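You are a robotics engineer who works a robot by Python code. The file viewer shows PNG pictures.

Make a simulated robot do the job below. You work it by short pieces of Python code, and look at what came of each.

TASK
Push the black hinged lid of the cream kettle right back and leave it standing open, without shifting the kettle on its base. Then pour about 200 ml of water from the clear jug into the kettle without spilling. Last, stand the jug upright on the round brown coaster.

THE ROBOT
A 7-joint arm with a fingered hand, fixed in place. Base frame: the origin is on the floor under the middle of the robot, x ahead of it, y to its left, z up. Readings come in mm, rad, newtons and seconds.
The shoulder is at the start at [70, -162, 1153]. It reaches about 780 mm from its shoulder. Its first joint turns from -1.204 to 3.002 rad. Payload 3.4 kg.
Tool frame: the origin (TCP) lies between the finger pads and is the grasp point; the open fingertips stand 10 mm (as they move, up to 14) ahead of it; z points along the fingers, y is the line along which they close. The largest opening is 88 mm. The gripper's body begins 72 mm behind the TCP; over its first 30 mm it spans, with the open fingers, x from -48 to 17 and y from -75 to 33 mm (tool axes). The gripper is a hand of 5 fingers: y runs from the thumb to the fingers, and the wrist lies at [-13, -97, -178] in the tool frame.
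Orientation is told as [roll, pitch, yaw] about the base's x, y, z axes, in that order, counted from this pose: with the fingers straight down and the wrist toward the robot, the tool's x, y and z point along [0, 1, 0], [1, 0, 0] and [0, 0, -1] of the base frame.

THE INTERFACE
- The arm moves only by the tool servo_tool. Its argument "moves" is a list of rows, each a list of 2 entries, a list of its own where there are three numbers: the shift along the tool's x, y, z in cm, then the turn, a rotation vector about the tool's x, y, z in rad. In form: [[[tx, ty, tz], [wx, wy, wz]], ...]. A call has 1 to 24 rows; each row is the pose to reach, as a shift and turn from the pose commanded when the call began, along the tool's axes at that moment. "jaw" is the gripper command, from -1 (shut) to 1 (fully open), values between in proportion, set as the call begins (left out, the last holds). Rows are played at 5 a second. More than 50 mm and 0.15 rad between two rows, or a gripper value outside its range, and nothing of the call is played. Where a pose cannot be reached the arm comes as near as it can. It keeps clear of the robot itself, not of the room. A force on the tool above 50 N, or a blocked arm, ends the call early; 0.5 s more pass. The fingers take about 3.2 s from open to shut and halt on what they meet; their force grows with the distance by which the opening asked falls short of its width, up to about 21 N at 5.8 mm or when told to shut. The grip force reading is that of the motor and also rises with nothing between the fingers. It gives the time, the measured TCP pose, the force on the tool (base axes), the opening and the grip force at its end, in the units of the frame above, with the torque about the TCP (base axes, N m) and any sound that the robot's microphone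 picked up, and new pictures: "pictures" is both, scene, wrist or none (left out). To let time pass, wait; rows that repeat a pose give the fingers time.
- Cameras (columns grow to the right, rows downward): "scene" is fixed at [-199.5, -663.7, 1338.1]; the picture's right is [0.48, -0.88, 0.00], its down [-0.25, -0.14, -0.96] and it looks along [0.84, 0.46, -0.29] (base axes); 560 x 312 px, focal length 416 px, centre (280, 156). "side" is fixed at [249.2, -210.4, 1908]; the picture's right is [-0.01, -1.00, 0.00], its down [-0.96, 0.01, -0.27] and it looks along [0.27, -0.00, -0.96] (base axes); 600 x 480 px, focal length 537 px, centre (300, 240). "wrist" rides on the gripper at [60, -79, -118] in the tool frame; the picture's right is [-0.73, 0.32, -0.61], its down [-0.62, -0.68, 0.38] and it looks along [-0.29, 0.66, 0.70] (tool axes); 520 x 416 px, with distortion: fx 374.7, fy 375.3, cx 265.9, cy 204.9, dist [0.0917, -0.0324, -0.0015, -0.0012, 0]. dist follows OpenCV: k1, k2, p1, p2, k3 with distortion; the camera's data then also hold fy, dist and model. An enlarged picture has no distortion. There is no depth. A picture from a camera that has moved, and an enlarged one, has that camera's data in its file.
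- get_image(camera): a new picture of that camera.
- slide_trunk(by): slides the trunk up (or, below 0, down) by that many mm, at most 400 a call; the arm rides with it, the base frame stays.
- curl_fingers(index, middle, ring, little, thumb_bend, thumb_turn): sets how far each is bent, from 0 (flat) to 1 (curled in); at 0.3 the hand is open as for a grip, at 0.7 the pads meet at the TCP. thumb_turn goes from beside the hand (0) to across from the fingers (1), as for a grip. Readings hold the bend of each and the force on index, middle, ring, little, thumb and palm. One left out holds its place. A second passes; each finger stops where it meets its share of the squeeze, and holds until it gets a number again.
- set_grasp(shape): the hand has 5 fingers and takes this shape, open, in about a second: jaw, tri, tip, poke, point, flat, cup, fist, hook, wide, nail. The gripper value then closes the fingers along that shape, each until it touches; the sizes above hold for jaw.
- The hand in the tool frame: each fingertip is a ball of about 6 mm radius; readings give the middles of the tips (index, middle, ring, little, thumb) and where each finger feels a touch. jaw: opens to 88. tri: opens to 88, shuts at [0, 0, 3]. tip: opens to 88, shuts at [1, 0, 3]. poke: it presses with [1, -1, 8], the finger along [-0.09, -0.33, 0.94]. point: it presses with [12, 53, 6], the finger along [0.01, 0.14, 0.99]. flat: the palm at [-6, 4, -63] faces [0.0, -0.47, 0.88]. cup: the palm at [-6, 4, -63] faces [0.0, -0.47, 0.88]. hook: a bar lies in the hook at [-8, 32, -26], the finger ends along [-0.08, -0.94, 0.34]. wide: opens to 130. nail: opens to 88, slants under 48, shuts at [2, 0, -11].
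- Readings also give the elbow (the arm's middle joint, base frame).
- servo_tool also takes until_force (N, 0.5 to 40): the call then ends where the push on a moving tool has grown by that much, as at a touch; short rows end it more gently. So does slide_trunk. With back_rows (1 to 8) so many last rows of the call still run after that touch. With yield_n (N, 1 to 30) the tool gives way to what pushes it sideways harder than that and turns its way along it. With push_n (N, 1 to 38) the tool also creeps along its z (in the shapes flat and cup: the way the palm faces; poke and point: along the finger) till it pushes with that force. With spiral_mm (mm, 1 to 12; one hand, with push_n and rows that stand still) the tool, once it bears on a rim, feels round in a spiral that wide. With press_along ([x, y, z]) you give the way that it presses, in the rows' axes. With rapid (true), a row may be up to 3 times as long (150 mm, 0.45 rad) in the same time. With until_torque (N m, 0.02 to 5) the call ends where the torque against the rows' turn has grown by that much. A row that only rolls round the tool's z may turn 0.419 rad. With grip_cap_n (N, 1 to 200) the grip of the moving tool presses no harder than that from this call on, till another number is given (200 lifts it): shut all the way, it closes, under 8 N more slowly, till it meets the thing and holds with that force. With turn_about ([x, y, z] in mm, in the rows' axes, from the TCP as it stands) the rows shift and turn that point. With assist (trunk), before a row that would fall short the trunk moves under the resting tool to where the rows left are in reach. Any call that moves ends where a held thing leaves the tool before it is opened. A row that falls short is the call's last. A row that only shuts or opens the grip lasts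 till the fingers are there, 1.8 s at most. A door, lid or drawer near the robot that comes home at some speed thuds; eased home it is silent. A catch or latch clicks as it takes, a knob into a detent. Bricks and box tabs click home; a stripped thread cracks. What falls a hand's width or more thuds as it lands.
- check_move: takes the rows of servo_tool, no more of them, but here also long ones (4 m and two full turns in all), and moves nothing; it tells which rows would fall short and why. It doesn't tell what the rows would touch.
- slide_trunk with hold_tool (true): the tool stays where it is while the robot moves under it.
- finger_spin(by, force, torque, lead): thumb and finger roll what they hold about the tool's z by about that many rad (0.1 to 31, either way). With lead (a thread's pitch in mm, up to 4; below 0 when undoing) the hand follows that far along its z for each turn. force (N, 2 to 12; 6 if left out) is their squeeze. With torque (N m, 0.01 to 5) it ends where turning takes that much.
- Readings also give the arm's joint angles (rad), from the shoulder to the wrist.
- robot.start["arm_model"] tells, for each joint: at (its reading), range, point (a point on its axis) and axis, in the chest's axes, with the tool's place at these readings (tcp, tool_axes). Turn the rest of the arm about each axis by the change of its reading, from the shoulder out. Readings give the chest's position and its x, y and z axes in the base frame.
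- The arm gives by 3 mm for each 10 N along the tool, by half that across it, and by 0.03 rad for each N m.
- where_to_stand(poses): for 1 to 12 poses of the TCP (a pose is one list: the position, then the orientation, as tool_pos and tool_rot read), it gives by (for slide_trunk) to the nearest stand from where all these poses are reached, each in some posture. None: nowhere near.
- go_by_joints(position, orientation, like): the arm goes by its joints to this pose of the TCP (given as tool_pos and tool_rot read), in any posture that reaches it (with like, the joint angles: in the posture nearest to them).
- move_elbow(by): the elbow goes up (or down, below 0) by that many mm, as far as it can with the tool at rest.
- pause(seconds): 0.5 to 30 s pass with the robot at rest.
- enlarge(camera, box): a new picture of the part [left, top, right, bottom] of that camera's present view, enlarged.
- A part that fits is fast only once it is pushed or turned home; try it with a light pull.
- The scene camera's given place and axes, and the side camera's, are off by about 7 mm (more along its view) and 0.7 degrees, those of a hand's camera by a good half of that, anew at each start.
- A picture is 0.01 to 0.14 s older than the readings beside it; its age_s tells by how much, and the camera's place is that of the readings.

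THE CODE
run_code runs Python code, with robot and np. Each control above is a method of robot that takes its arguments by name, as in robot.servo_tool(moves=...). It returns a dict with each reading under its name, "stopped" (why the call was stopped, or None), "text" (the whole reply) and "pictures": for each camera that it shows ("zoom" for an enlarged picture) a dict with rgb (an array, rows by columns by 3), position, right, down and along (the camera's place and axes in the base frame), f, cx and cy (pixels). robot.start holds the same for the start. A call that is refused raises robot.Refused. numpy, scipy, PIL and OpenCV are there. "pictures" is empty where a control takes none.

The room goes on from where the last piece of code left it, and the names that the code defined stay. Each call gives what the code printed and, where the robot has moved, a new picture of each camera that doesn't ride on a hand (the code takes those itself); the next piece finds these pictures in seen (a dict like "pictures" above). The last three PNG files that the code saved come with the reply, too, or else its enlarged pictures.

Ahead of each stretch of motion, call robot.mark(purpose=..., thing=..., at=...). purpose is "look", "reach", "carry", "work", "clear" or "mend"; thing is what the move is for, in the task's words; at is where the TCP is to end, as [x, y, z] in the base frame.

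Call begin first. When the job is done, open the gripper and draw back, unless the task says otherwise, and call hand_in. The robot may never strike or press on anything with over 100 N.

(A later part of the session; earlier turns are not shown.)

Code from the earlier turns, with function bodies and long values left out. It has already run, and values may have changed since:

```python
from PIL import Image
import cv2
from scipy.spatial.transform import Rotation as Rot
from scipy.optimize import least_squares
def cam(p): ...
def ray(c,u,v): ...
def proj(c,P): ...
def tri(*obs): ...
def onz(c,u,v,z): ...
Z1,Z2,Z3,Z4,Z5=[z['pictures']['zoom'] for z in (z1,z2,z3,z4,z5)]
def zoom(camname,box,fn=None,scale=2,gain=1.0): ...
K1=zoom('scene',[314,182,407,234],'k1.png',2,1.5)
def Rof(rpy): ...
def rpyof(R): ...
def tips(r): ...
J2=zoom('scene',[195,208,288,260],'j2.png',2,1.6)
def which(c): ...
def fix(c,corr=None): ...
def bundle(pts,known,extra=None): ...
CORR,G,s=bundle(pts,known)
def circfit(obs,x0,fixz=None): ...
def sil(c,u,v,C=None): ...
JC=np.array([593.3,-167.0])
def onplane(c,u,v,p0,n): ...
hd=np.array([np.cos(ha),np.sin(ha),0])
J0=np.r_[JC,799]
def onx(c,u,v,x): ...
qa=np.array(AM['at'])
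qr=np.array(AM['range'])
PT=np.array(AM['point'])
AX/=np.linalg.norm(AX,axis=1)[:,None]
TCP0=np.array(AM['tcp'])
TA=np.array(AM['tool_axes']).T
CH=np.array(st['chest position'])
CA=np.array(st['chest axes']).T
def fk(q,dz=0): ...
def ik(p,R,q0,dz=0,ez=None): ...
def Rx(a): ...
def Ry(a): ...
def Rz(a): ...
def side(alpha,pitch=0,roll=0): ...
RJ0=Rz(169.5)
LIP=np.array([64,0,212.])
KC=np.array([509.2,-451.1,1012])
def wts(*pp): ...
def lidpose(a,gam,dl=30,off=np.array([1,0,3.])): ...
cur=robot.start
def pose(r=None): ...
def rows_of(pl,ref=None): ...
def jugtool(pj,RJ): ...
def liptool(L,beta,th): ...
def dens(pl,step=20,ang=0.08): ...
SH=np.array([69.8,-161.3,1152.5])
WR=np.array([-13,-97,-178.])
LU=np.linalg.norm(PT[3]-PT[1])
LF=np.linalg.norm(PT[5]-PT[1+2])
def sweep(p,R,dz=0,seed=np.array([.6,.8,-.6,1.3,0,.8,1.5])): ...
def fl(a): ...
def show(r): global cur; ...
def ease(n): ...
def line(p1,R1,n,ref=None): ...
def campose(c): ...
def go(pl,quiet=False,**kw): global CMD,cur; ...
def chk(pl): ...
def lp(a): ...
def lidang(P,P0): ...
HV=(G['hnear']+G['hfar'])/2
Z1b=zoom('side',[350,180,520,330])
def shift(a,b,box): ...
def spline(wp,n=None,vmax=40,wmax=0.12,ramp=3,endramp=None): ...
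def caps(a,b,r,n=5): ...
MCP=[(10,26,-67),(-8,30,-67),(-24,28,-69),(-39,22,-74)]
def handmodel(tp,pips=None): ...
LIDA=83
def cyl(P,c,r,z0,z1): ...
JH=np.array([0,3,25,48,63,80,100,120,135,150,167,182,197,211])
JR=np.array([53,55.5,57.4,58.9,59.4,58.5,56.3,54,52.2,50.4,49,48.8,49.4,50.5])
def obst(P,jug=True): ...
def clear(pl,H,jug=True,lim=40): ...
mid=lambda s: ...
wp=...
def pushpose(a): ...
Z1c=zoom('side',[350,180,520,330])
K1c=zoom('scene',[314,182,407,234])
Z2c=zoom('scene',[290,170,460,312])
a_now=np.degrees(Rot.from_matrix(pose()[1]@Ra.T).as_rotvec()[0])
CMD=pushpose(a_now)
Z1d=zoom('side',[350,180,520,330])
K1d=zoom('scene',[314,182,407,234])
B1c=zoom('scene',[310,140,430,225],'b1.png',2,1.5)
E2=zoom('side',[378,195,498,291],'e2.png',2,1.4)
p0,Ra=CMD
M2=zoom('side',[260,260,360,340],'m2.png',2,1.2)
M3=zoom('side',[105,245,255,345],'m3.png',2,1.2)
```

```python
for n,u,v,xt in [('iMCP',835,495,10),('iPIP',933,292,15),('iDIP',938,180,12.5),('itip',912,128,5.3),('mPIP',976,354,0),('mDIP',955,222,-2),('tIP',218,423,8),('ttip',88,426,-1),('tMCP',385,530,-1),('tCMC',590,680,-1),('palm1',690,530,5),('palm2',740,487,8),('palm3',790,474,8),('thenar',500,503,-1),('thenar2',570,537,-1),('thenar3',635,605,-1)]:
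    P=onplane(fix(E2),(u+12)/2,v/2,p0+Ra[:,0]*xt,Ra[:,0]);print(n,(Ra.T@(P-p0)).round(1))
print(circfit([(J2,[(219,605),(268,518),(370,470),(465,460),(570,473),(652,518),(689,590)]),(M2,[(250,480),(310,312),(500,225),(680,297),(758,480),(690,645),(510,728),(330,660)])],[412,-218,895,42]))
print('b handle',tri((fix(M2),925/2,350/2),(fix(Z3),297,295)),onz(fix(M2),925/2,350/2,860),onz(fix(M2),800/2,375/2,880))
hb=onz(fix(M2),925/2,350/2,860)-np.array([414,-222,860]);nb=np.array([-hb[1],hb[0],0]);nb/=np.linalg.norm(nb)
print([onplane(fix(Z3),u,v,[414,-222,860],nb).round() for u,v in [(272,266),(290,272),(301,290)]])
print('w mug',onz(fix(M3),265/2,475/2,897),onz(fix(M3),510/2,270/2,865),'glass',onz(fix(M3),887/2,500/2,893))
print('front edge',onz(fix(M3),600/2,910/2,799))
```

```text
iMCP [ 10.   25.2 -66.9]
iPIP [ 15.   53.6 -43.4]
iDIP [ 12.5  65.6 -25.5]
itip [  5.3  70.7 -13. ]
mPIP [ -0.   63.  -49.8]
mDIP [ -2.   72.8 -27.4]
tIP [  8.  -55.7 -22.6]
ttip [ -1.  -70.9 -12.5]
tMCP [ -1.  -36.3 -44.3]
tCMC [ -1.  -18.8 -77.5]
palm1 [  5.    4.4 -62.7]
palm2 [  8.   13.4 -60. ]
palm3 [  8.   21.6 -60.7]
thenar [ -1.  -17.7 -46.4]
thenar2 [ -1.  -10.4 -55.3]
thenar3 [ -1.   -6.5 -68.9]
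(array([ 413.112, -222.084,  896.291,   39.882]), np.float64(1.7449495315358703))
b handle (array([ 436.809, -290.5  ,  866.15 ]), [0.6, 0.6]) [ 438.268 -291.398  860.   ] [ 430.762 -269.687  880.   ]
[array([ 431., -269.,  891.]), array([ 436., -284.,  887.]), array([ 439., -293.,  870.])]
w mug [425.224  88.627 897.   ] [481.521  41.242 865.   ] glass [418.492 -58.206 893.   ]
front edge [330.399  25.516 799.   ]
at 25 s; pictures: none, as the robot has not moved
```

```python
def fkJ(q,dz=0):
    R=np.eye(3);t=np.zeros(3);P=[];A=[]
    for i in range(7):
        P.append(R@PT[i]+t);A.append(R@AX[i])
        Ri=cv2.Rodrigues(AX[i]*(q[i]-qa[i]))[0]
        t=t+R@(PT[i]-Ri@PT[i]);R=R@Ri
    o=CH+[0,0,dz];p=CA@(R@TCP0+t)+o;P=np.array(P)@CA.T+o;A=np.array(A)@CA.T
    return p,CA@R@TA,P,np.r_[np.cross(A,p-P).T/1000,A.T]
def track(q,pl,dz=0,lam=0.01):
    q=np.array(q,float);out=[]
    p,R,_,_=fkJ(q,dz);prev=(p,R)
    for tg in pl:
        for pt,Rt in dens([prev,tg],10,0.04)[1:]:
            for it in range(4):
                p,R,P,J=fkJ(q,dz);e=np.r_[(pt-p)/1000,cv2.Rodrigues(Rt@R.T)[0].ravel()]
                free=np.ones(7)
                for k in range(3):
                    Jf=J*free;dq=Jf.T@np.linalg.solve(Jf@Jf.T+lam**2*np.eye(6),e)
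                    bad=((q+dq>qr[:,1])|(q+dq<qr[:,0]))&(free>0)
                    if not bad.any(): break
                    free[bad]=0
                q=np.clip(q+np.clip(dq,-.2,.2),qr[:,0],qr[:,1])
        prev=tg;p,R,P,J=fkJ(q,dz)
        out.append((q.copy(),P[3],P[5],np.linalg.norm(tg[0]-p)+200*np.linalg.norm(cv2.Rodrigues(tg[1]@R.T)[0])))
    return out
o=track([1.03,1.358,-0.703,1.541,1.555,-1.187,-0.712],[lp(a) for a in (12,24,36,48,60,75,90)])
print(o[3][0],o[-1][0])
o=track([0.749,1.386,-0.469,0.89,2.599,-1.025,-0.935],spline(wp,vmax=30,wmax=.13,ramp=2));print(o[-1])
```

```text
[ 0.883  1.427 -0.555  1.193  2.212 -1.048 -0.953] [ 0.763  1.377 -0.472  0.877  2.585 -1.038 -0.941]
(array([-0.014,  2.002, -0.492,  2.217,  2.862,  0.88 ,  0.588]), array([  96.659, -447.587, 1268.909]), array([ 293.238, -369.847, 1113.071]), np.float64(1.2531935777762756e-06))
at 25 s; pictures: none, as the robot has not moved
```

```python
CT=np.array([0,6,1.])      # jug axis passes here in the tool frame
def grasp(al,h=155,pit=11,roll=10,back=0,C=None):
    C=JC if C is None else C
    R=side(al,pit,-roll);f=Rz(al)@[1,0,0]
    return np.r_[C,799+h]-R@CT-back*f,R
pg,Rg=grasp(67.5);print(pg,(pg+Rg@WR),'thumb',pg+Rg@[0,-50,-15],'index',pg+Rg@[5,60,-4],'ring',pg+Rg@[-23,58,-5])
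Rrel=RJ0.T@Rg;prel=RJ0.T@(pg-J0)
print('wrist in jug',prel+Rrel@WR,'cam',prel+Rrel@[63,-87,-126])
GP=np.array([0,0,155.])
def gtool(g,beta,th):
    RJ=Rz(beta)@Ry(th);return jugtool(np.array(g,float)-RJ@GP,RJ)
def wtool(wp_,beta,th):
    R=Rz(beta)@Ry(th)@Rrel;return np.array(wp_,float)-R@WR,R
LP=np.array([487,-423,1040.]);BE=14
def jugof(p,R):
    RJ=R@Rrel.T;return p-RJ@prel,RJ
carry=[(pg,Rg),gtool([593,-167,1010],165,0),wtool([415,-280,1110],140,8),wtool([395,-262,1120],95,25),wtool([385,-255,1085],50,40),wtool([390,-255,1030],22,52),liptool(LP,BE,62)]
for p,R in carry+[liptool(LP,BE,82)]:
    pj,RJ=jugof(p,R);print('tcp',p.round(),'wrist',(p+R@WR).round(),'lip',(pj+RJ@LIP).round(),'base',pj.round())
CO=np.array([686,42.])
back=[liptool(LP,BE,82)]+carry[:2:-1]+[gtool([600,-150,1130],120,5),gtool([660,10,1060],122,0),gtool([686,42,959],122,0)]
def qat(p,R,sw,dz,seed):
    sh=SH+[0,0,dz];wv=p+R@WR-sh;d=np.linalg.norm(wv);n=wv/d
    a=(LU**2-LF**2+d*d)/(2*d);h=np.sqrt(max(LU**2-a*a,0))
    dn=np.array([0,0,-1.])+n[2]*n;dn/=np.linalg.norm(dn);ou=np.cross(dn,n)
    E=sh+a*n+h*(np.cos(np.radians(sw))*dn+np.sin(np.radians(sw))*ou)
    def res(q):
        pp,RR,P,_=fkJ(q,dz);return np.r_[pp-p,300*cv2.Rodrigues(RR@R.T)[0].ravel(),.2*(P[3]-E)]
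    lo=np.array([-2,-1.5,-4,0,-7,0 if seed[5]>0 else -3,-7]);hi=np.array([4,3,4,3,7,3 if seed[5]>0 else 0,7])
    return least_squares(res,seed,bounds=(lo,hi)).x
for dz in (0,80):
  for sw,seed in ((60,[.5,.8,-.5,1.4,0,.3,2.5]),(85,[.5,.8,-.5,1.4,1,.3,1.5]),(35,[.5,.8,-.5,1.4,1.7,-.5,.4])):
    q=qat(pg,Rg,sw,dz,seed);print('dz',dz,'sw',sw)
    for q_,E,W,e in track(q,carry+back,dz): print('   ',q_.round(2),E.round(),round(e))
```

```text
[ 587.389 -165.829  953.168] [ 432.189 -296.792  958.03 ] thumb [ 535.628 -162.12   947.507] index [ 640.795 -189.032  968.992] ring [ 641.053 -195.968  941.774]
wrist in jug [134.76  156.979 159.03 ] cam [124.385  92.06  224.283]
tcp [ 587. -166.  953.] wrist [ 432. -297.  958.] lip [ 530. -155. 1011.] base [ 593. -167.  799.]
tcp [ 587. -165. 1009.] wrist [ 422. -284. 1014.] lip [ 531. -150. 1067.] base [ 593. -167.  855.]
tcp [ 614. -242. 1123.] wrist [ 415. -280. 1110.] lip [ 564. -200. 1172.] base [ 635. -260.  971.]
tcp [ 562. -367. 1170.] wrist [ 395. -262. 1120.] lip [ 555. -290. 1198.] base [ 568. -437. 1033.]
tcp [ 440. -434. 1164.] wrist [ 385. -255. 1085.] lip [ 492. -371. 1171.] base [ 373. -513. 1050.]
tcp [ 372. -432. 1128.] wrist [ 390. -255. 1030.] lip [ 447. -401. 1118.] base [ 256. -479. 1038.]
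tcp [ 411. -442. 1064.] wrist [ 436. -274.  953.] lip [ 487. -423. 1040.] base [ 276. -476.  997.]
tcp [ 424. -439. 1089.] wrist [ 408. -281.  963.] lip [ 487. -423. 1040.] base [ 275. -476. 1074.]
dz 0 sw 60
    [ 0.47  0.89 -0.64  1.63 -0.74  0.11  3.  ] [ 184. -391.  978.] 13
    [ 0.78  1.07 -1.02  1.81 -0.47 -0.19  3.  ] [ 200. -421. 1043.] 0
    [ 1.1   1.17 -1.14  1.96 -0.17 -0.71  2.76] [ 204. -436. 1098.] 0
    [ 0.69  1.01 -0.55  2.07 -0.52 -1.41  2.24] [ 201. -415. 1031.] 0
    [ 0.38  0.51 -0.02  2.1  -1.34 -1.41  1.57] [ 196. -311.  912.] 0
    [ 0.27  0.32  0.09  2.01 -1.85 -1.41  1.44] [ 176. -260.  878.] 0
    [ 0.31  0.21  0.16  1.64 -2.1  -1.41  1.62] [ 189. -230.  875.] 0
    [ 0.23  0.26  0.16  1.77 -2.07 -1.15  1.33] [ 165. -246.  870.] 0
    [ 0.31  0.21  0.16  1.64 -2.1  -1.41  1.62] [ 189. -230.  875.] 0
    [ 0.29  0.19  0.19  2.01 -1.94 -1.26  1.49] [ 184. -224.  871.] 0
    [ 0.41  0.2   0.21  2.1  -1.47 -1.05  1.51] [ 216. -227.  887.] 0
    [ 0.52  0.27  0.17  2.07 -0.59 -0.92  1.43] [ 241. -248.  909.] 0
    [ 0.54 -0.1  -0.11  2.11 -0.53 -1.12  1.47] [ 252. -128.  904.] 0
    [ 0.57 -0.39 -0.28  1.57 -1.03 -0.9   1.94] [244. -36. 929.] 0
    [ 0.58 -0.37 -0.32  1.15 -1.36 -0.78  2.49] [248. -41. 929.] 0
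dz 0 sw 85
    [ 0.75  1.01 -1.1   1.63  1.29  0.17  1.18] [ 206. -410. 1027.] 0
    [ 0.39  0.75 -0.31  1.81  0.99 -0.38  1.19] [ 182. -366.  948.] 0
    [ 0.51  0.52  0.01  1.96  0.35 -0.81  1.45] [ 226. -314.  932.] 0
    [ 0.51  0.31  0.15  2.07 -0.6  -0.94  1.48] [ 238. -258.  910.] 0
    [ 0.4   0.24  0.18  2.1  -1.45 -1.1   1.51] [ 213. -239.  888.] 0
    [ 0.29  0.22  0.17  2.01 -1.91 -1.3   1.47] [ 182. -234.  872.] 0
    [ 0.31  0.2   0.17  1.64 -2.11 -1.4   1.63] [ 190. -228.  874.] 0
    [ 0.23  0.25  0.17  1.77 -2.08 -1.14  1.34] [ 166. -243.  869.] 0
    [ 0.31  0.2   0.17  1.64 -2.11 -1.4   1.63] [ 190. -228.  874.] 0
    [ 0.3   0.17  0.2   2.01 -1.94 -1.25  1.49] [ 185. -221.  871.] 0
    [ 0.41  0.18  0.22  2.1  -1.48 -1.03  1.51] [ 217. -224.  886.] 0
    [ 0.52  0.26  0.18  2.07 -0.59 -0.91  1.42] [ 242. -245.  908.] 0
    [ 0.54 -0.11 -0.11  2.11 -0.53 -1.12  1.46] [ 252. -125.  904.] 0
    [ 0.57 -0.39 -0.28  1.57 -1.02 -0.9   1.94] [245. -36. 929.] 0
    [ 0.58 -0.37 -0.32  1.15 -1.36 -0.78  2.49] [248. -42. 929.] 0
dz 0 sw 35
    [ 0.3   0.53 -0.11  1.63  1.47 -0.53  0.47] [ 176. -315.  905.] 0
    [ 0.33  0.53 -0.07  1.81  1.07 -0.61  0.91] [ 184. -316.  909.] 0
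    [ 0.52  0.37  0.13  1.96  0.4  -0.87  1.23] [ 237. -275.  917.] 0
    [ 0.55  0.14  0.27  2.07 -0.55 -0.83  1.27] [ 251. -212.  906.] 0
    [ 0.46  0.01  0.35  2.1  -1.56 -0.82  1.49] [ 232. -173.  888.] 0
    [ 0.34  0.02  0.33  2.01 -2.07 -1.08  1.58] [ 197. -177.  870.] 0
    [ 0.34  0.08  0.31  1.64 -2.24 -1.28  1.71] [ 199. -194.  873.] 0
    [ 0.27  0.11  0.31  1.77 -2.25 -1.    1.45] [ 177. -204.  865.] 0
    [ 0.34  0.08  0.31  1.64 -2.24 -1.28  1.71] [ 199. -194.  873.] 0
    [ 0.34  0.02  0.33  2.01 -2.07 -1.08  1.58] [ 197. -177.  870.] 0
    [ 0.47 -0.    0.36  2.1  -1.56 -0.81  1.49] [ 233. -170.  889.] 0
    [ 0.55  0.12  0.28  2.07 -0.54 -0.82  1.24] [ 253. -207.  906.] 0
    [ 0.53 -0.26  0.    2.11 -0.51 -1.03  1.29] [246. -83. 910.] 0
    [ 0.57 -0.39 -0.28  1.57 -1.02 -0.9   1.94] [245. -36. 929.] 0
    [ 0.58 -0.37 -0.32  1.15 -1.36 -0.78  2.49] [248. -42. 929.] 0
dz 80 sw 60
    [ 0.37  0.71 -0.56  1.4  -0.46  0.26  2.55] [ 181. -351. 1014.] 0
    [ 0.43  0.85 -0.66  1.64 -0.42 -0.01  2.66] [ 181. -382. 1044.] 0
    [ 0.54  0.97 -0.62  1.88 -0.35 -0.58  2.6 ] [ 187. -407. 1083.] 0
    [ 0.47  0.95 -0.53  2.   -0.73 -1.35  2.4 ] [ 179. -403. 1072.] 0
    [ 0.21  0.44 -0.02  1.99 -1.48 -1.4   1.84] [ 155. -293.  965.] 0
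    [ 0.17  0.16  0.18  1.85 -2.01 -1.4   1.75] [ 148. -216.  937.] 0
    [ 0.32  0.01  0.39  1.4  -2.36 -1.41  1.99] [ 192. -177.  948.] 0
    [ 0.23  0.04  0.38  1.55 -2.43 -1.15  1.74] [ 165. -184.  938.] 0
    [ 0.33 -0.01  0.43  1.4  -2.4  -1.39  2.01] [ 195. -169.  949.] 0
    [ 0.25 -0.1   0.43  1.85 -2.26 -1.14  1.93] [ 171. -143.  940.] 0
    [ 0.32 -0.1   0.44  1.99 -1.85 -0.76  1.91] [ 192. -142.  948.] 0
    [ 0.36  0.06  0.32  2.   -0.71 -0.59  1.46] [ 205. -189.  955.] 0
    [ 0.33 -0.22 -0.01  2.04 -0.56 -0.79  1.44] [194. -93. 957.] 0
    [ 0.44 -0.39 -0.23  1.44 -1.23 -0.72  2.18] [217. -37. 989.] 0
    [ 0.6  -0.34 -0.35  0.83 -1.64 -0.77  2.93] [ 254.  -49. 1009.] 0
dz 80 sw 85
    [ 0.64  0.88 -1.11  1.4   0.86  0.33  1.51] [ 210. -383. 1067.] 0
    [ 0.42  0.84 -0.64  1.64  0.98 -0.01  1.24] [ 179. -380. 1041.] 0
    [ 0.34  0.41  0.06  1.88  0.36 -0.59  1.3 ] [ 190. -285.  975.] 0
    [ 0.41 -0.05  0.42  2.   -0.6  -0.51  1.25] [ 216. -157.  959.] 0
    [ 0.41 -0.25  0.59  1.99 -2.05 -0.57  2.02] [ 212. -100.  964.] 0
    [ 0.31 -0.22  0.57  1.85 -2.41 -1.02  2.05] [ 187. -110.  950.] 0
    [ 0.38 -0.11  0.58  1.4  -2.55 -1.31  2.11] [ 208. -144.  955.] 0
    [ 0.3  -0.09  0.56  1.55 -2.66 -1.05  1.9 ] [ 183. -147.  944.] 0
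    [ 0.38 -0.1   0.58  1.4  -2.55 -1.31  2.11] [ 208. -145.  955.] 0
    [ 0.31 -0.22  0.57  1.85 -2.41 -1.02  2.05] [ 187. -109.  950.] 0
    [ 0.41 -0.25  0.59  1.99 -2.05 -0.57  2.03] [212. -99. 964.] 0
    [ 0.4  -0.04  0.4   2.   -0.61 -0.52  1.28] [ 215. -161.  958.] 0
    [ 0.33 -0.34  0.09  2.04 -0.5  -0.72  1.28] [193. -61. 966.] 0
    [ 0.44 -0.39 -0.23  1.44 -1.23 -0.72  2.18] [217. -37. 989.] 0
    [ 0.6  -0.34 -0.35  0.83 -1.64 -0.77  2.93] [ 254.  -49. 1009.] 0
dz 80 sw 35
    [ 0.27  0.47 -0.15  1.4   1.87 -0.5  -0.07] [ 170. -297.  972.] 0
    [ 0.3   0.69 -0.37  1.64  1.45 -0.21  0.61] [ 168. -350. 1007.] 0
    [ 0.35  0.31  0.15  1.88  0.45 -0.63  1.11] [ 196. -259.  967.] 0
    [ 0.45 -0.13  0.49  2.   -0.48 -0.46  1.06] [ 226. -135.  966.] 0
    [ 0.41 -0.25  0.59  1.99 -2.05 -0.57  2.02] [ 212. -100.  964.] 0
    [ 0.31 -0.22  0.57  1.85 -2.41 -1.02  2.05] [ 187. -109.  950.] 0
    [ 0.38 -0.11  0.58  1.4  -2.55 -1.31  2.11] [ 208. -144.  955.] 0
    [ 0.3  -0.09  0.56  1.55 -2.66 -1.05  1.9 ] [ 183. -147.  944.] 0
    [ 0.38 -0.1   0.58  1.4  -2.55 -1.31  2.11] [ 208. -144.  955.] 0
    [ 0.32 -0.22  0.57  1.85 -2.41 -1.02  2.05] [ 187. -109.  950.] 0
    [ 0.41 -0.25  0.59  1.99 -2.05 -0.57  2.03] [212. -99. 964.] 0
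    [ 0.4  -0.04  0.4   2.   -0.61 -0.52  1.28] [ 215. -161.  958.] 0
    [ 0.33 -0.34  0.09  2.04 -0.5  -0.72  1.28] [193. -61. 966.] 0
    [ 0.44 -0.39 -0.23  1.44 -1.23 -0.72  2.18] [217. -37. 989.] 0
    [ 0.6  -0.34 -0.35  0.83 -1.64 -0.77  2.93] [ 254.  -49. 1009.] 0
at 25 s; pictures: none, as the robot has not moved
```

```python
def obst(P,jug=True):
    o={}
    Q=(P-HV)@Rx(LIDA)+HV
    o['lid']=np.maximum(np.minimum(cyl(Q,KC[:2],60,1014,1026),cyl(Q,KC[:2],54,1006,1020)),Q[:,1]+408)
    o['knob']=cyl(Q,G['knob'][:2],12.5,1026,1044)
    o['kettle']=np.minimum(cyl(P,KC[:2],np.interp(P[:,2],[820,1012],[82,60]),800,1013),cyl(P,[510,-390],20,985,1013))
    o['khandle']=np.minimum(cyl(P,[509,-570],14,850,1008),cyl(P,[509,-535],25,985,1010))
    o['switch']=cyl(P,[404,-498],22,840,875)
    o['bmug']=np.minimum(cyl(P,[413.5,-222],40.5,800,897),cyl(P,[433,-277],17,800,890))
    o['glass']=cyl(P,[418.5,-58],41,800,894);o['wmug']=np.minimum(cyl(P,[425,88],42,800,898),cyl(P,[469,52],18,800,890))
    o['salt']=cyl(P,[681,221],22,800,895);o['wall']=752-P[:,0];o['plug']=cyl(P,[748,-300],30,900,985)
    o['table']=np.hypot(np.maximum(P[:,2]-799,0),np.maximum(328-P[:,0],0))
    if jug: o['jug']=np.minimum(cyl(P,JC,np.interp(P[:,2]-799,JH,JR),799,1011),cyl(P,JC-hd[:2]*48,17,995,1013))
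    return o
def chain(pts,rs): return sum([caps(a,b,r,4) for a,b,r in zip(pts[:-1],pts[1:],rs)],[])
BODY=sum([caps(m,(m[0]*.6-5,-38,-102),11) for m in MCP],[])+caps((-13,-52,-118),(-13,-97,-178),35,4)+[[63,-87,-126,21]]+caps((63,-87,-126),(10,-60,-125),9)
Hwide=np.array(BODY+chain([(10,25,-67),(7,53.6,-43),(6,65.6,-25.5),(5.3,70.7,-13)],[8,7,6])+chain([(-8,30,-69),(-8,63,-50),(-9,73,-27),(-9,71,-11)],[8,7,6])
 +chain([(-24,28,-71),(-24,60,-52),(-23,71,-29),(-23,72,-15)],[8,7,6])+chain([(-39,22,-76),(-39,48,-60),(-38,61,-45),(-38,66,-33)],[8,7,6])+chain([(-1,-20,-75),(-1,-33,-50),(-1,-55.7,-22.6),(-1,-71,-12.5)],[15,9,7.5]))
JP=np.array([[r*np.cos(a),r*np.sin(a),h,0] for h,r in zip(JH,JR) for a in np.linspace(0,2*np.pi,24,endpoint=False)]+[[63,0,211,2],[55,0,197,2]]+[[-r,0,h,9] for r,h in [(60,186),(75,187),(92,178),(103,162),(106,142),(103,118),(94,92),(82,72),(68,64)]])
def armclear(pl,H,q,dz=0,jug=True,held=False,lim=35):
    for i,((p,R),(q_,E,W,e)) in enumerate(zip(pl,track(q,pl,dz))):
        A=np.array(caps(E,W,44,10)+[list(W)+[50],list(E)+[62]]);s=''
        parts=[('hand',np.c_[p+H[:,:3]@R.T,H[:,3]]),('arm',A)]
        if held:
            pj,RJ=jugof(p,R);parts.append(('JUG',np.c_[pj+JP[:,:3]@RJ.T,JP[:,3]]))
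        for n,X in parts:
            o=obst(X[:,:3],jug);d={k:int(round((v-X[:,3]).min())) for k,v in o.items() if (v-X[:,3]).min()<lim}
            if d: s+=f' {n}{d}'
        print(i,p.round(),q_.round(2),E.round(),round(e),s)
p0,Ra=CMD
pre=grasp(52,h=170,back=55)
ez=[(p0+np.array([0,d,-d*.3]),Ra) for d in (1,2.5,5)]
wp=[ez[-1],(np.array([486,-372,1098.]),side(24,12,-2)),(np.array([462,-290,1055.]),side(36,12,-6)),(np.array([500,-248,990.]),side(46,11,-9)),pre]
pl=ez+spline(wp,vmax=30,wmax=.12,ramp=2,endramp=3)
fin=spline([pre,grasp(60,h=159,back=22),(pg,Rg)],vmax=10,wmax=.05,ramp=2,endramp=3)
armclear(pl+fin,Hwide,cur['joint angles'])
print(chk(pl[4::4]+[pre]+carry+back)['text'])
```

```text
0 [ 506. -413. 1109.] [-0.01  0.97  0.45  2.14  0.5  -1.01  2.1 ] [  94. -423.  988.] 0  hand{'lid': -7, 'knob': 14}
1 [ 506. -412. 1109.] [-0.01  0.97  0.45  2.14  0.5  -1.01  2.1 ] [  94. -423.  988.] 0  hand{'lid': -5, 'knob': 15}
2 [ 506. -409. 1108.] [-0.    0.97  0.44  2.15  0.49 -1.02  2.1 ] [  95. -422.  987.] 0  hand{'lid': -3, 'knob': 18}
3 [ 503. -403. 1107.] [-0.03  0.96  0.45  2.17  0.48 -1.01  2.09] [  91. -421.  985.] 0  hand{'lid': 3, 'knob': 24}
4 [ 493. -385. 1102.] [-0.09  0.94  0.47  2.24  0.45 -0.99  2.06] [  81. -418.  979.] 0  hand{'lid': 20}
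5 [ 480. -360. 1094.] [-0.15  0.91  0.48  2.32  0.42 -0.96  2.02] [  68. -413.  971.] 0 
6 [ 470. -335. 1085.] [-0.2   0.88  0.48  2.38  0.4  -0.92  1.99] [  57. -407.  964.] 0 
7 [ 463. -311. 1072.] [-0.24  0.85  0.45  2.41  0.4  -0.86  1.97] [  48. -401.  956.] 0  hand{'kettle': 32}
8 [ 462. -289. 1054.] [-0.27  0.81  0.39  2.41  0.38 -0.76  1.93] [  41. -393.  949.] 0  hand{'kettle': 24}
9 [ 469. -273. 1031.] [-0.27  0.79  0.31  2.35  0.36 -0.64  1.89] [  39. -388.  942.] 0  hand{'kettle': 19}
10 [ 482. -261. 1009.] [-0.24  0.79  0.21  2.26  0.35 -0.52  1.84] [  46. -384.  938.] 0  hand{'kettle': 24}
11 [ 500. -248.  990.] [-0.17  0.79  0.1   2.16  0.34 -0.42  1.81] [  62. -382.  935.] 0  hand{'kettle': 31}
12 [ 521. -233.  978.] [-0.06  0.79 -0.02  2.07  0.35 -0.36  1.78] [  85. -380.  933.] 0 
13 [ 539. -219.  972.] [ 0.04  0.78 -0.12  1.99  0.36 -0.33  1.76] [ 106. -377.  932.] 0 
14 [ 550. -210.  969.] [ 0.1   0.78 -0.18  1.95  0.37 -0.31  1.74] [ 119. -375.  933.] 0 
15 [ 554. -208.  968.] [ 0.12  0.78 -0.2   1.93  0.38 -0.31  1.74] [ 123. -374.  933.] 0 
16 [ 556. -206.  967.] [ 0.13  0.78 -0.21  1.92  0.38 -0.3   1.74] [ 126. -375.  935.] 0  hand{'jug': 34}
17 [ 560. -202.  965.] [ 0.16  0.8  -0.26  1.89  0.41 -0.26  1.73] [ 133. -378.  939.] 0  hand{'jug': 29} arm{'bmug': 32}
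18 [ 567. -195.  962.] [ 0.22  0.82 -0.33  1.84  0.45 -0.22  1.72] [ 142. -382.  947.] 0  hand{'bmug': 35, 'jug': 24} arm{'bmug': 28}
19 [ 573. -189.  959.] [ 0.28  0.85 -0.42  1.8   0.48 -0.17  1.72] [ 153. -386.  955.] 0  hand{'bmug': 33, 'jug': 19} arm{'bmug': 24}
20 [ 578. -182.  957.] [ 0.36  0.88 -0.52  1.75  0.53 -0.1   1.72] [ 165. -391.  967.] 0  hand{'bmug': 32, 'jug': 15} arm{'bmug': 22}
21 [ 582. -175.  955.] [ 0.44  0.92 -0.65  1.7   0.57 -0.04  1.73] [ 177. -396.  980.] 0  hand{'bmug': 32, 'jug': 9} arm{'bmug': 20}
22 [ 585. -170.  954.] [ 0.53  0.94 -0.76  1.67  0.6   0.02  1.74] [ 187. -400.  992.] 0  hand{'bmug': 32, 'jug': 4} arm{'bmug': 19}
23 [ 587. -167.  953.] [ 0.58  0.95 -0.83  1.64  0.61  0.06  1.76] [ 193. -401.  999.] 0  hand{'bmug': 32, 'jug': 0} arm{'bmug': 19}
24 [ 587. -166.  953.] [ 0.6   0.96 -0.86  1.63  0.61  0.07  1.77] [ 195. -401. 1001.] 0  hand{'bmug': 32, 'jug': -1} arm{'bmug': 18}
every row is in reach
fingertips at the last pose, as now bent (base frame): [[697.0, -18.0, 978.0], [697.0, -22.0, 964.0], [693.0, -26.0, 952.0], [672.0, -31.0, 939.0], [644.0, 110.0, 950.0]]
at 25 s; pictures: scene, side
```

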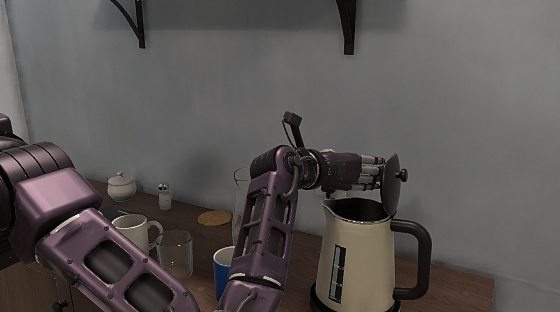

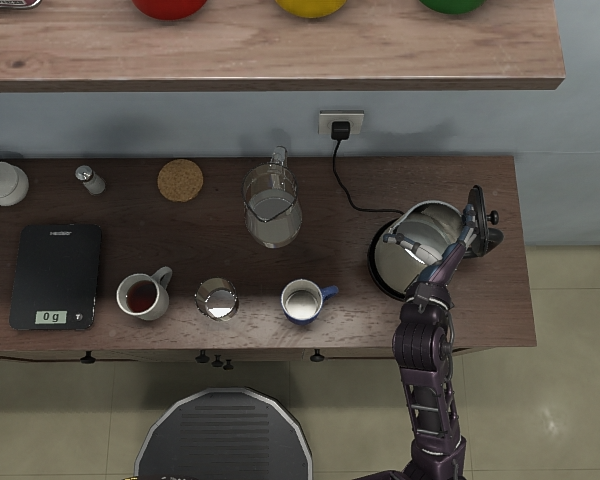

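```python
wp=[ez[-1],(np.array([486,-372,1099.]),side(24,12,-2)),(np.array([462,-285,1060.]),side(36,12,-6)),(np.array([500,-243,992.]),side(46,11,-9)),pre]
pl=ez+spline(wp,vmax=30,wmax=.12,ramp=2,endramp=3)
robot.mark(purpose='reach',thing='clear jug',at=fl(pg))
r=go(pl)
Z1e=zoom('side',[350,180,520,330])
print('knob',shift(Z1b,Z1e,(455,90,505,150)),'lid far',shift(Z1b,Z1e,(405,5,460,60)),'far rim',shift(Z1b,Z1e,(240,50,340,90)),'gauge',shift(Z1b,Z1e,(180,285,300,375)),'switch',shift(Z1b,Z1e,(285,345,375,430)))
Image.fromarray(np.concatenate([Z1b['rgb'],Z1e['rgb']],1)).save('cmp.png')
B2=zoom('side',[210,140,410,300],'b2.png',2,1.4)
B3=zoom('wrist',[0,0,520,416],'b3.png',2,1.4)
print((proj(fix(B2),CMD[0]+np.array(cur['fingertips'])@CMD[1].T)*2).round())
```

```text
stopped None
clock 28.9
tool_pos [553.0, -205.7, 968.2]
tool_rot [1.384, -0.167, -0.632]
force [0.3, 0.1, -0.1]
wrist_torque [0.0, -0.03, -0.03]
opening 129.4
grip_force 0.0
finger forces [0.0, 0.1, 0.0, 0.0, 0.0, 0.0]
fingertips [[5.3, 70.5, -12.6], [-9.1, 70.8, -11.4], [-22.6, 71.8, -14.7], [-38.1, 66.2, -33.1], [-1.1, -70.3, -12.6]]
bend [0.13, 0.15, 0.12, 0.0, 0.0, 1.0]
joint angles [0.11, 0.756, -0.19, 1.946, 0.368, -0.321, 1.735]
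elbow [122.2, -371.1, 925.7]
chest position [0.1, -3.2, 1152.5]
** joints allow a turn about the tool's z of [3.142, -2.094]
   meas-cmd [-1.1  1.9  0. ] [ 0.009 -0.001 -0.001]
knob ((1.6810279238044536, 0.13385649380968445), 0.9015858688354492) lid far ((-0.40036609495559006, 0.648718726385404), 0.9675315406587389) far rim ((0.12021461747802675, 2.7973715525392606), 0.6785569255948066) gauge ((3.172667041354565, 3.0635686722944655), 0.8720283617796721) switch ((3.5972832465574456, 0.24265521336682383), 0.8339562597392518)
[[663. 287.]
 [670. 300.]
 [690. 316.]
 [736. 375.]
 [403. 671.]]
at 29 s; pictures: scene, side, cmp.png, b2.png, b3.png
```

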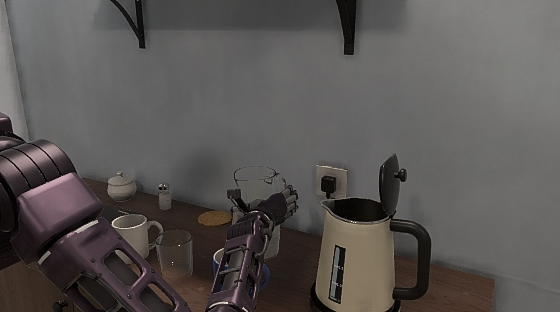

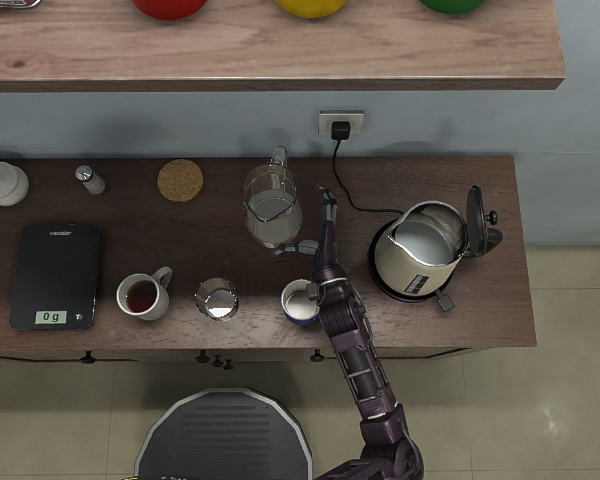

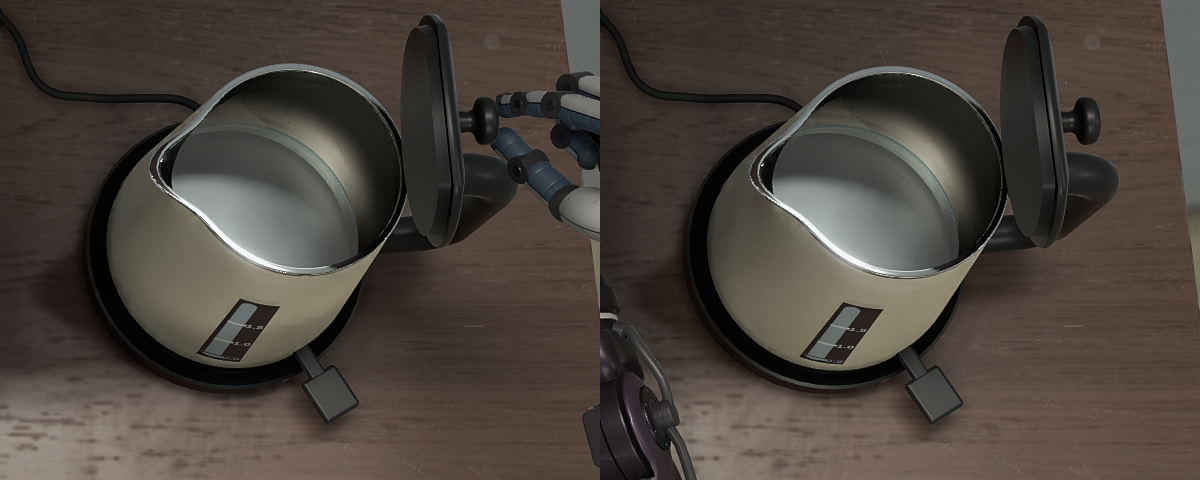

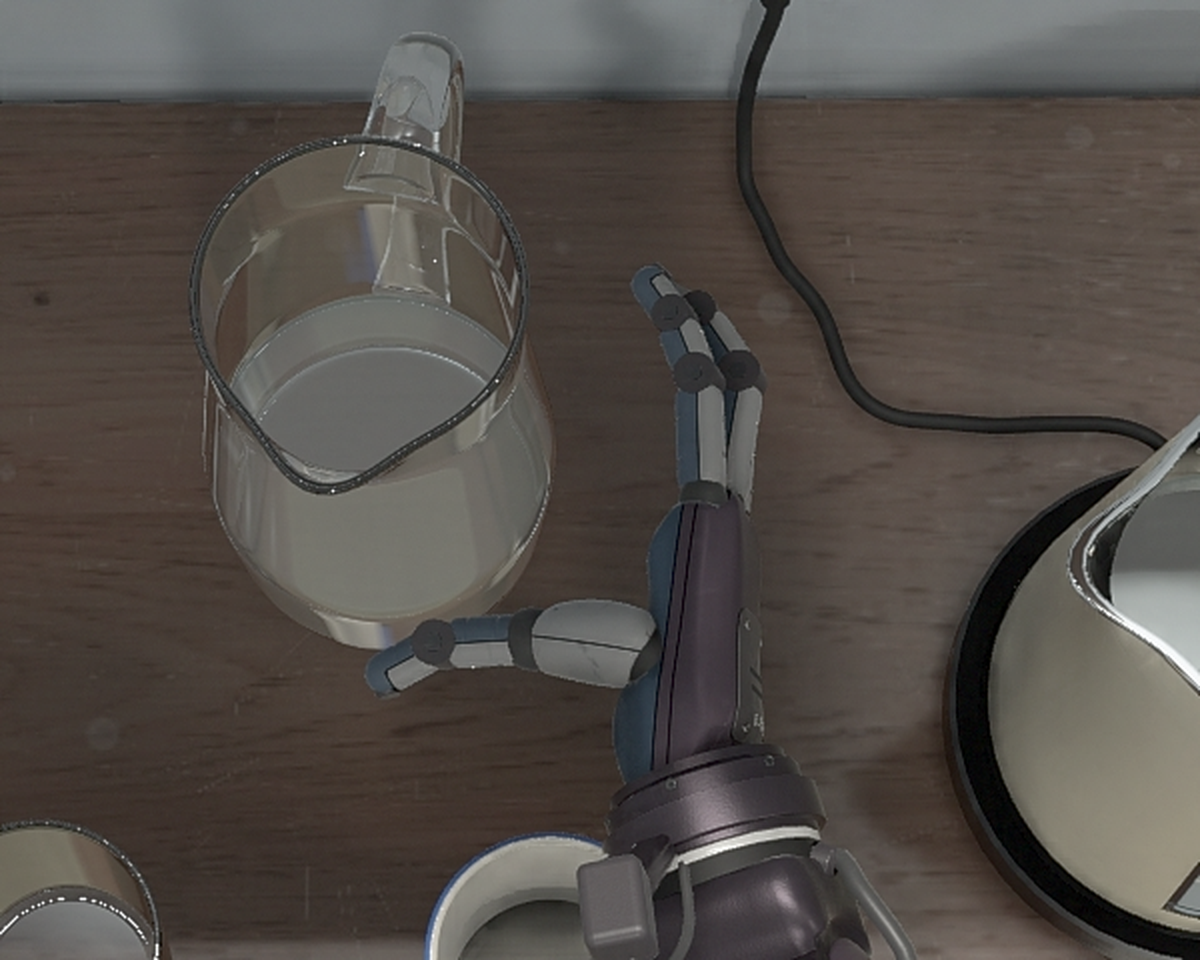

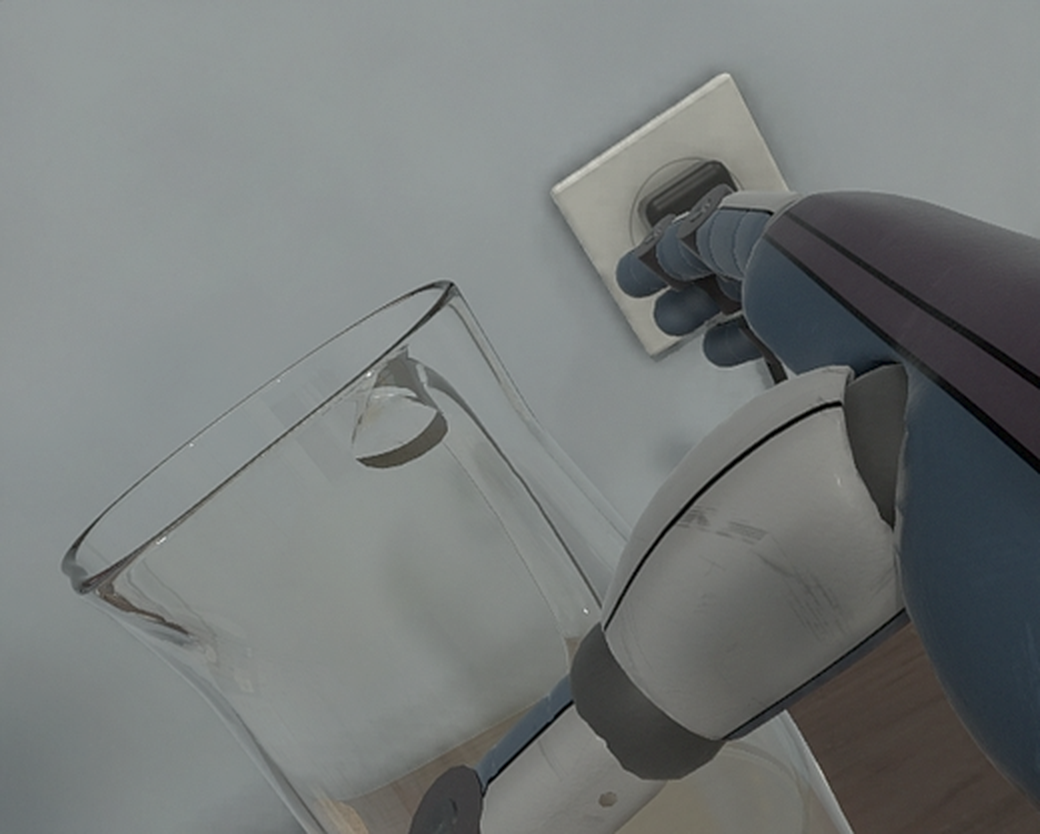

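```python
from PIL import ImageDraw
def jugwire(pj,RJ):
    L=[]
    a=np.linspace(-np.pi,np.pi,73)
    rr=49.1+14.6*np.exp(-(a/0.36)**2)
    L.append(np.c_[rr*np.cos(a),rr*np.sin(a),np.full_like(a,211)])
    return [pj+l@RJ.T for l in L]
def silwire(c,pj,RJ):
    o=RJ.T@(np.array(c['position'])-pj);az=np.arctan2(o[1],o[0]);d=np.hypot(o[0],o[1]);out=[]
    dr=np.gradient(JR,JH)
    for sg in (1,-1):
        a=az+sg*np.arccos(np.clip((JR+dr*(o[2]-JH))/d,-1,1));out.append(pj+np.c_[JR*np.cos(a),JR*np.sin(a),JH][1:]@RJ.T)
    return out
def overlay(c,fn,lines=(),dots=(),gain=1.4):
    a=(255*(c['rgb']/255.)**(1/gain)).astype(np.uint8)
    im=Image.fromarray(a).resize((a.shape[1]*2,a.shape[0]*2),Image.LANCZOS);d=ImageDraw.Draw(im);f=fix(c)
    for l in lines:
        for u,v in proj(f,l)*2: d.ellipse([u-1.5,v-1.5,u+1.5,v+1.5],fill=(255,0,0))
    for P in dots:
        u,v=proj(f,P)[0]*2;d.ellipse([u-3,v-3,u+3,v+3],fill=(0,255,0))
    im.save(fn)
pc,Rc=campose(B3);print(pc,rpyof(Rc),CMD[0],rpyof(CMD[1]))
overlay(B3,'o3.png',jugwire(J0,RJ0)+silwire(fix(B3),J0,RJ0),list(pc+np.array(cur['fingertips'])@Rc.T)+[G['sockTL'],G['sockTR'],G['sockBL']])
print(tri((fix(B2),650/2,283/2),(fix(B3),638/2,273/2)),(pc+np.array(cur['fingertips'])@Rc.T)[0])
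print('handle foot',[onplane(fix(B3),u/2,v/2,J0+hd*48,hd).round() for u,v in [(352,455),(400,466),(446,425),(390,392)]])
print(robot.check_move(moves=[[[0,0,0],[0,0,0]]])['text'],(CMD[0]+np.array(cur['fingertips'])@CMD[1].T).round(1))
```

```text
[ 551.966 -206.55   968.195] [ 1.387 -0.167 -0.632] [ 554.056 -207.633  968.168] [ 1.376 -0.171 -0.63 ]
(array([ 603.81 , -254.588,  987.005]), [1.4, 1.4]) [ 600.286 -256.109  987.331]
handle foot [array([ 643., -161.,  979.]), array([ 641., -171.,  969.]), array([ 638., -190.,  972.]), array([ 639., -182.,  989.])]
every row is in reach
fingertips at the last pose, as now bent (base frame): [[602.0, -255.0, 987.0], [604.0, -258.0, 973.0], [602.0, -264.0, 960.0], [587.0, -279.0, 948.0], [489.0, -175.0, 958.0]] [[ 602.5 -256.9  987.7]
 [ 603.7 -259.8  973.6]
 [ 602.8 -266.4  961.4]
 [ 587.6 -281.4  948.9]
 [ 490.5 -176.9  957.5]]
at 29 s; pictures: scene, side, o3.png
```

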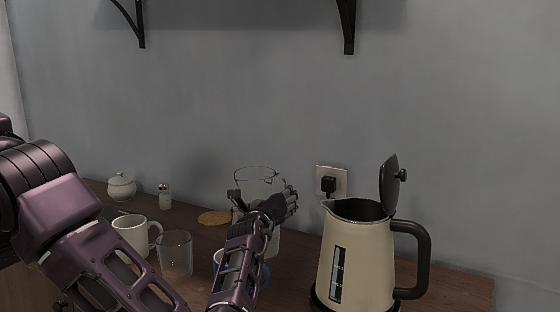

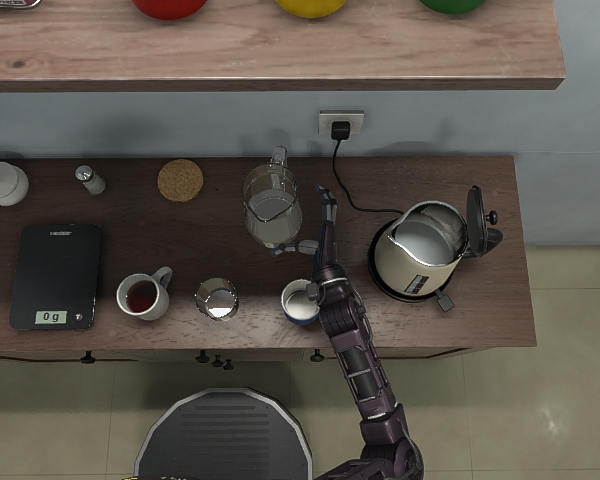

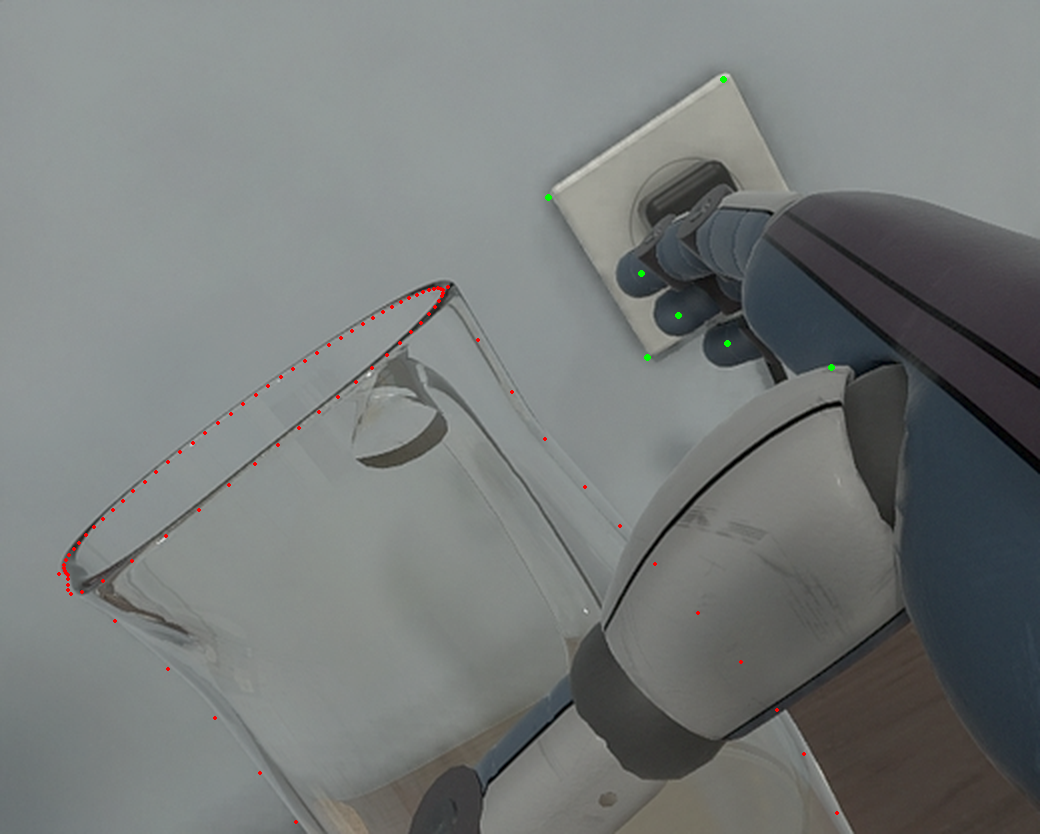

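```python
CMD=(np.array([553.3,-204.8,968.0]),Rof([1.385,-0.167,-0.632]))
pg2=grasp(67.5,h=153,back=1.0)
fin=spline([CMD,grasp(60,h=158,back=23),pg2],vmax=7,wmax=.04,ramp=2,endramp=4)
r=go(fin,until_force=3)
B2=zoom('side',[220,140,345,260],'b2.png',2,1.4)
B3=zoom('wrist',[0,0,520,416],'b3.png',2,1.4)
B1=zoom('scene',[200,155,330,265],'b1.png',2,1.5)
```

```text
stopped None
clock 32.0
tool_pos [586.3, -168.1, 951.8]
tool_rot [1.372, -0.166, -0.356]
force [0.5, 0.0, -0.1]
wrist_torque [0.0, 0.03, 0.01]
opening 129.4
grip_force 0.1
finger forces [0.0, 0.1, 0.0, 0.0, 0.0, 0.1]
fingertips [[5.3, 70.5, -12.6], [-9.1, 70.8, -11.4], [-22.6, 71.8, -14.7], [-38.1, 66.2, -33.1], [-1.1, -70.3, -12.6]]
bend [0.13, 0.15, 0.12, 0.0, 0.0, 1.0]
joint angles [0.6, 0.96, -0.864, 1.639, 0.62, 0.066, 1.759]
elbow [197.4, -403.6, 1001.6]
chest position [1.0, -2.0, 1152.5]
** joints allow a turn about the tool's z of [2.269, -1.396]
   meas-cmd [-0.7 -1.3  0.6] [-0.002  0.006  0.002]
at 32 s; pictures: scene, side, b2.png, b3.png, b1.png
```

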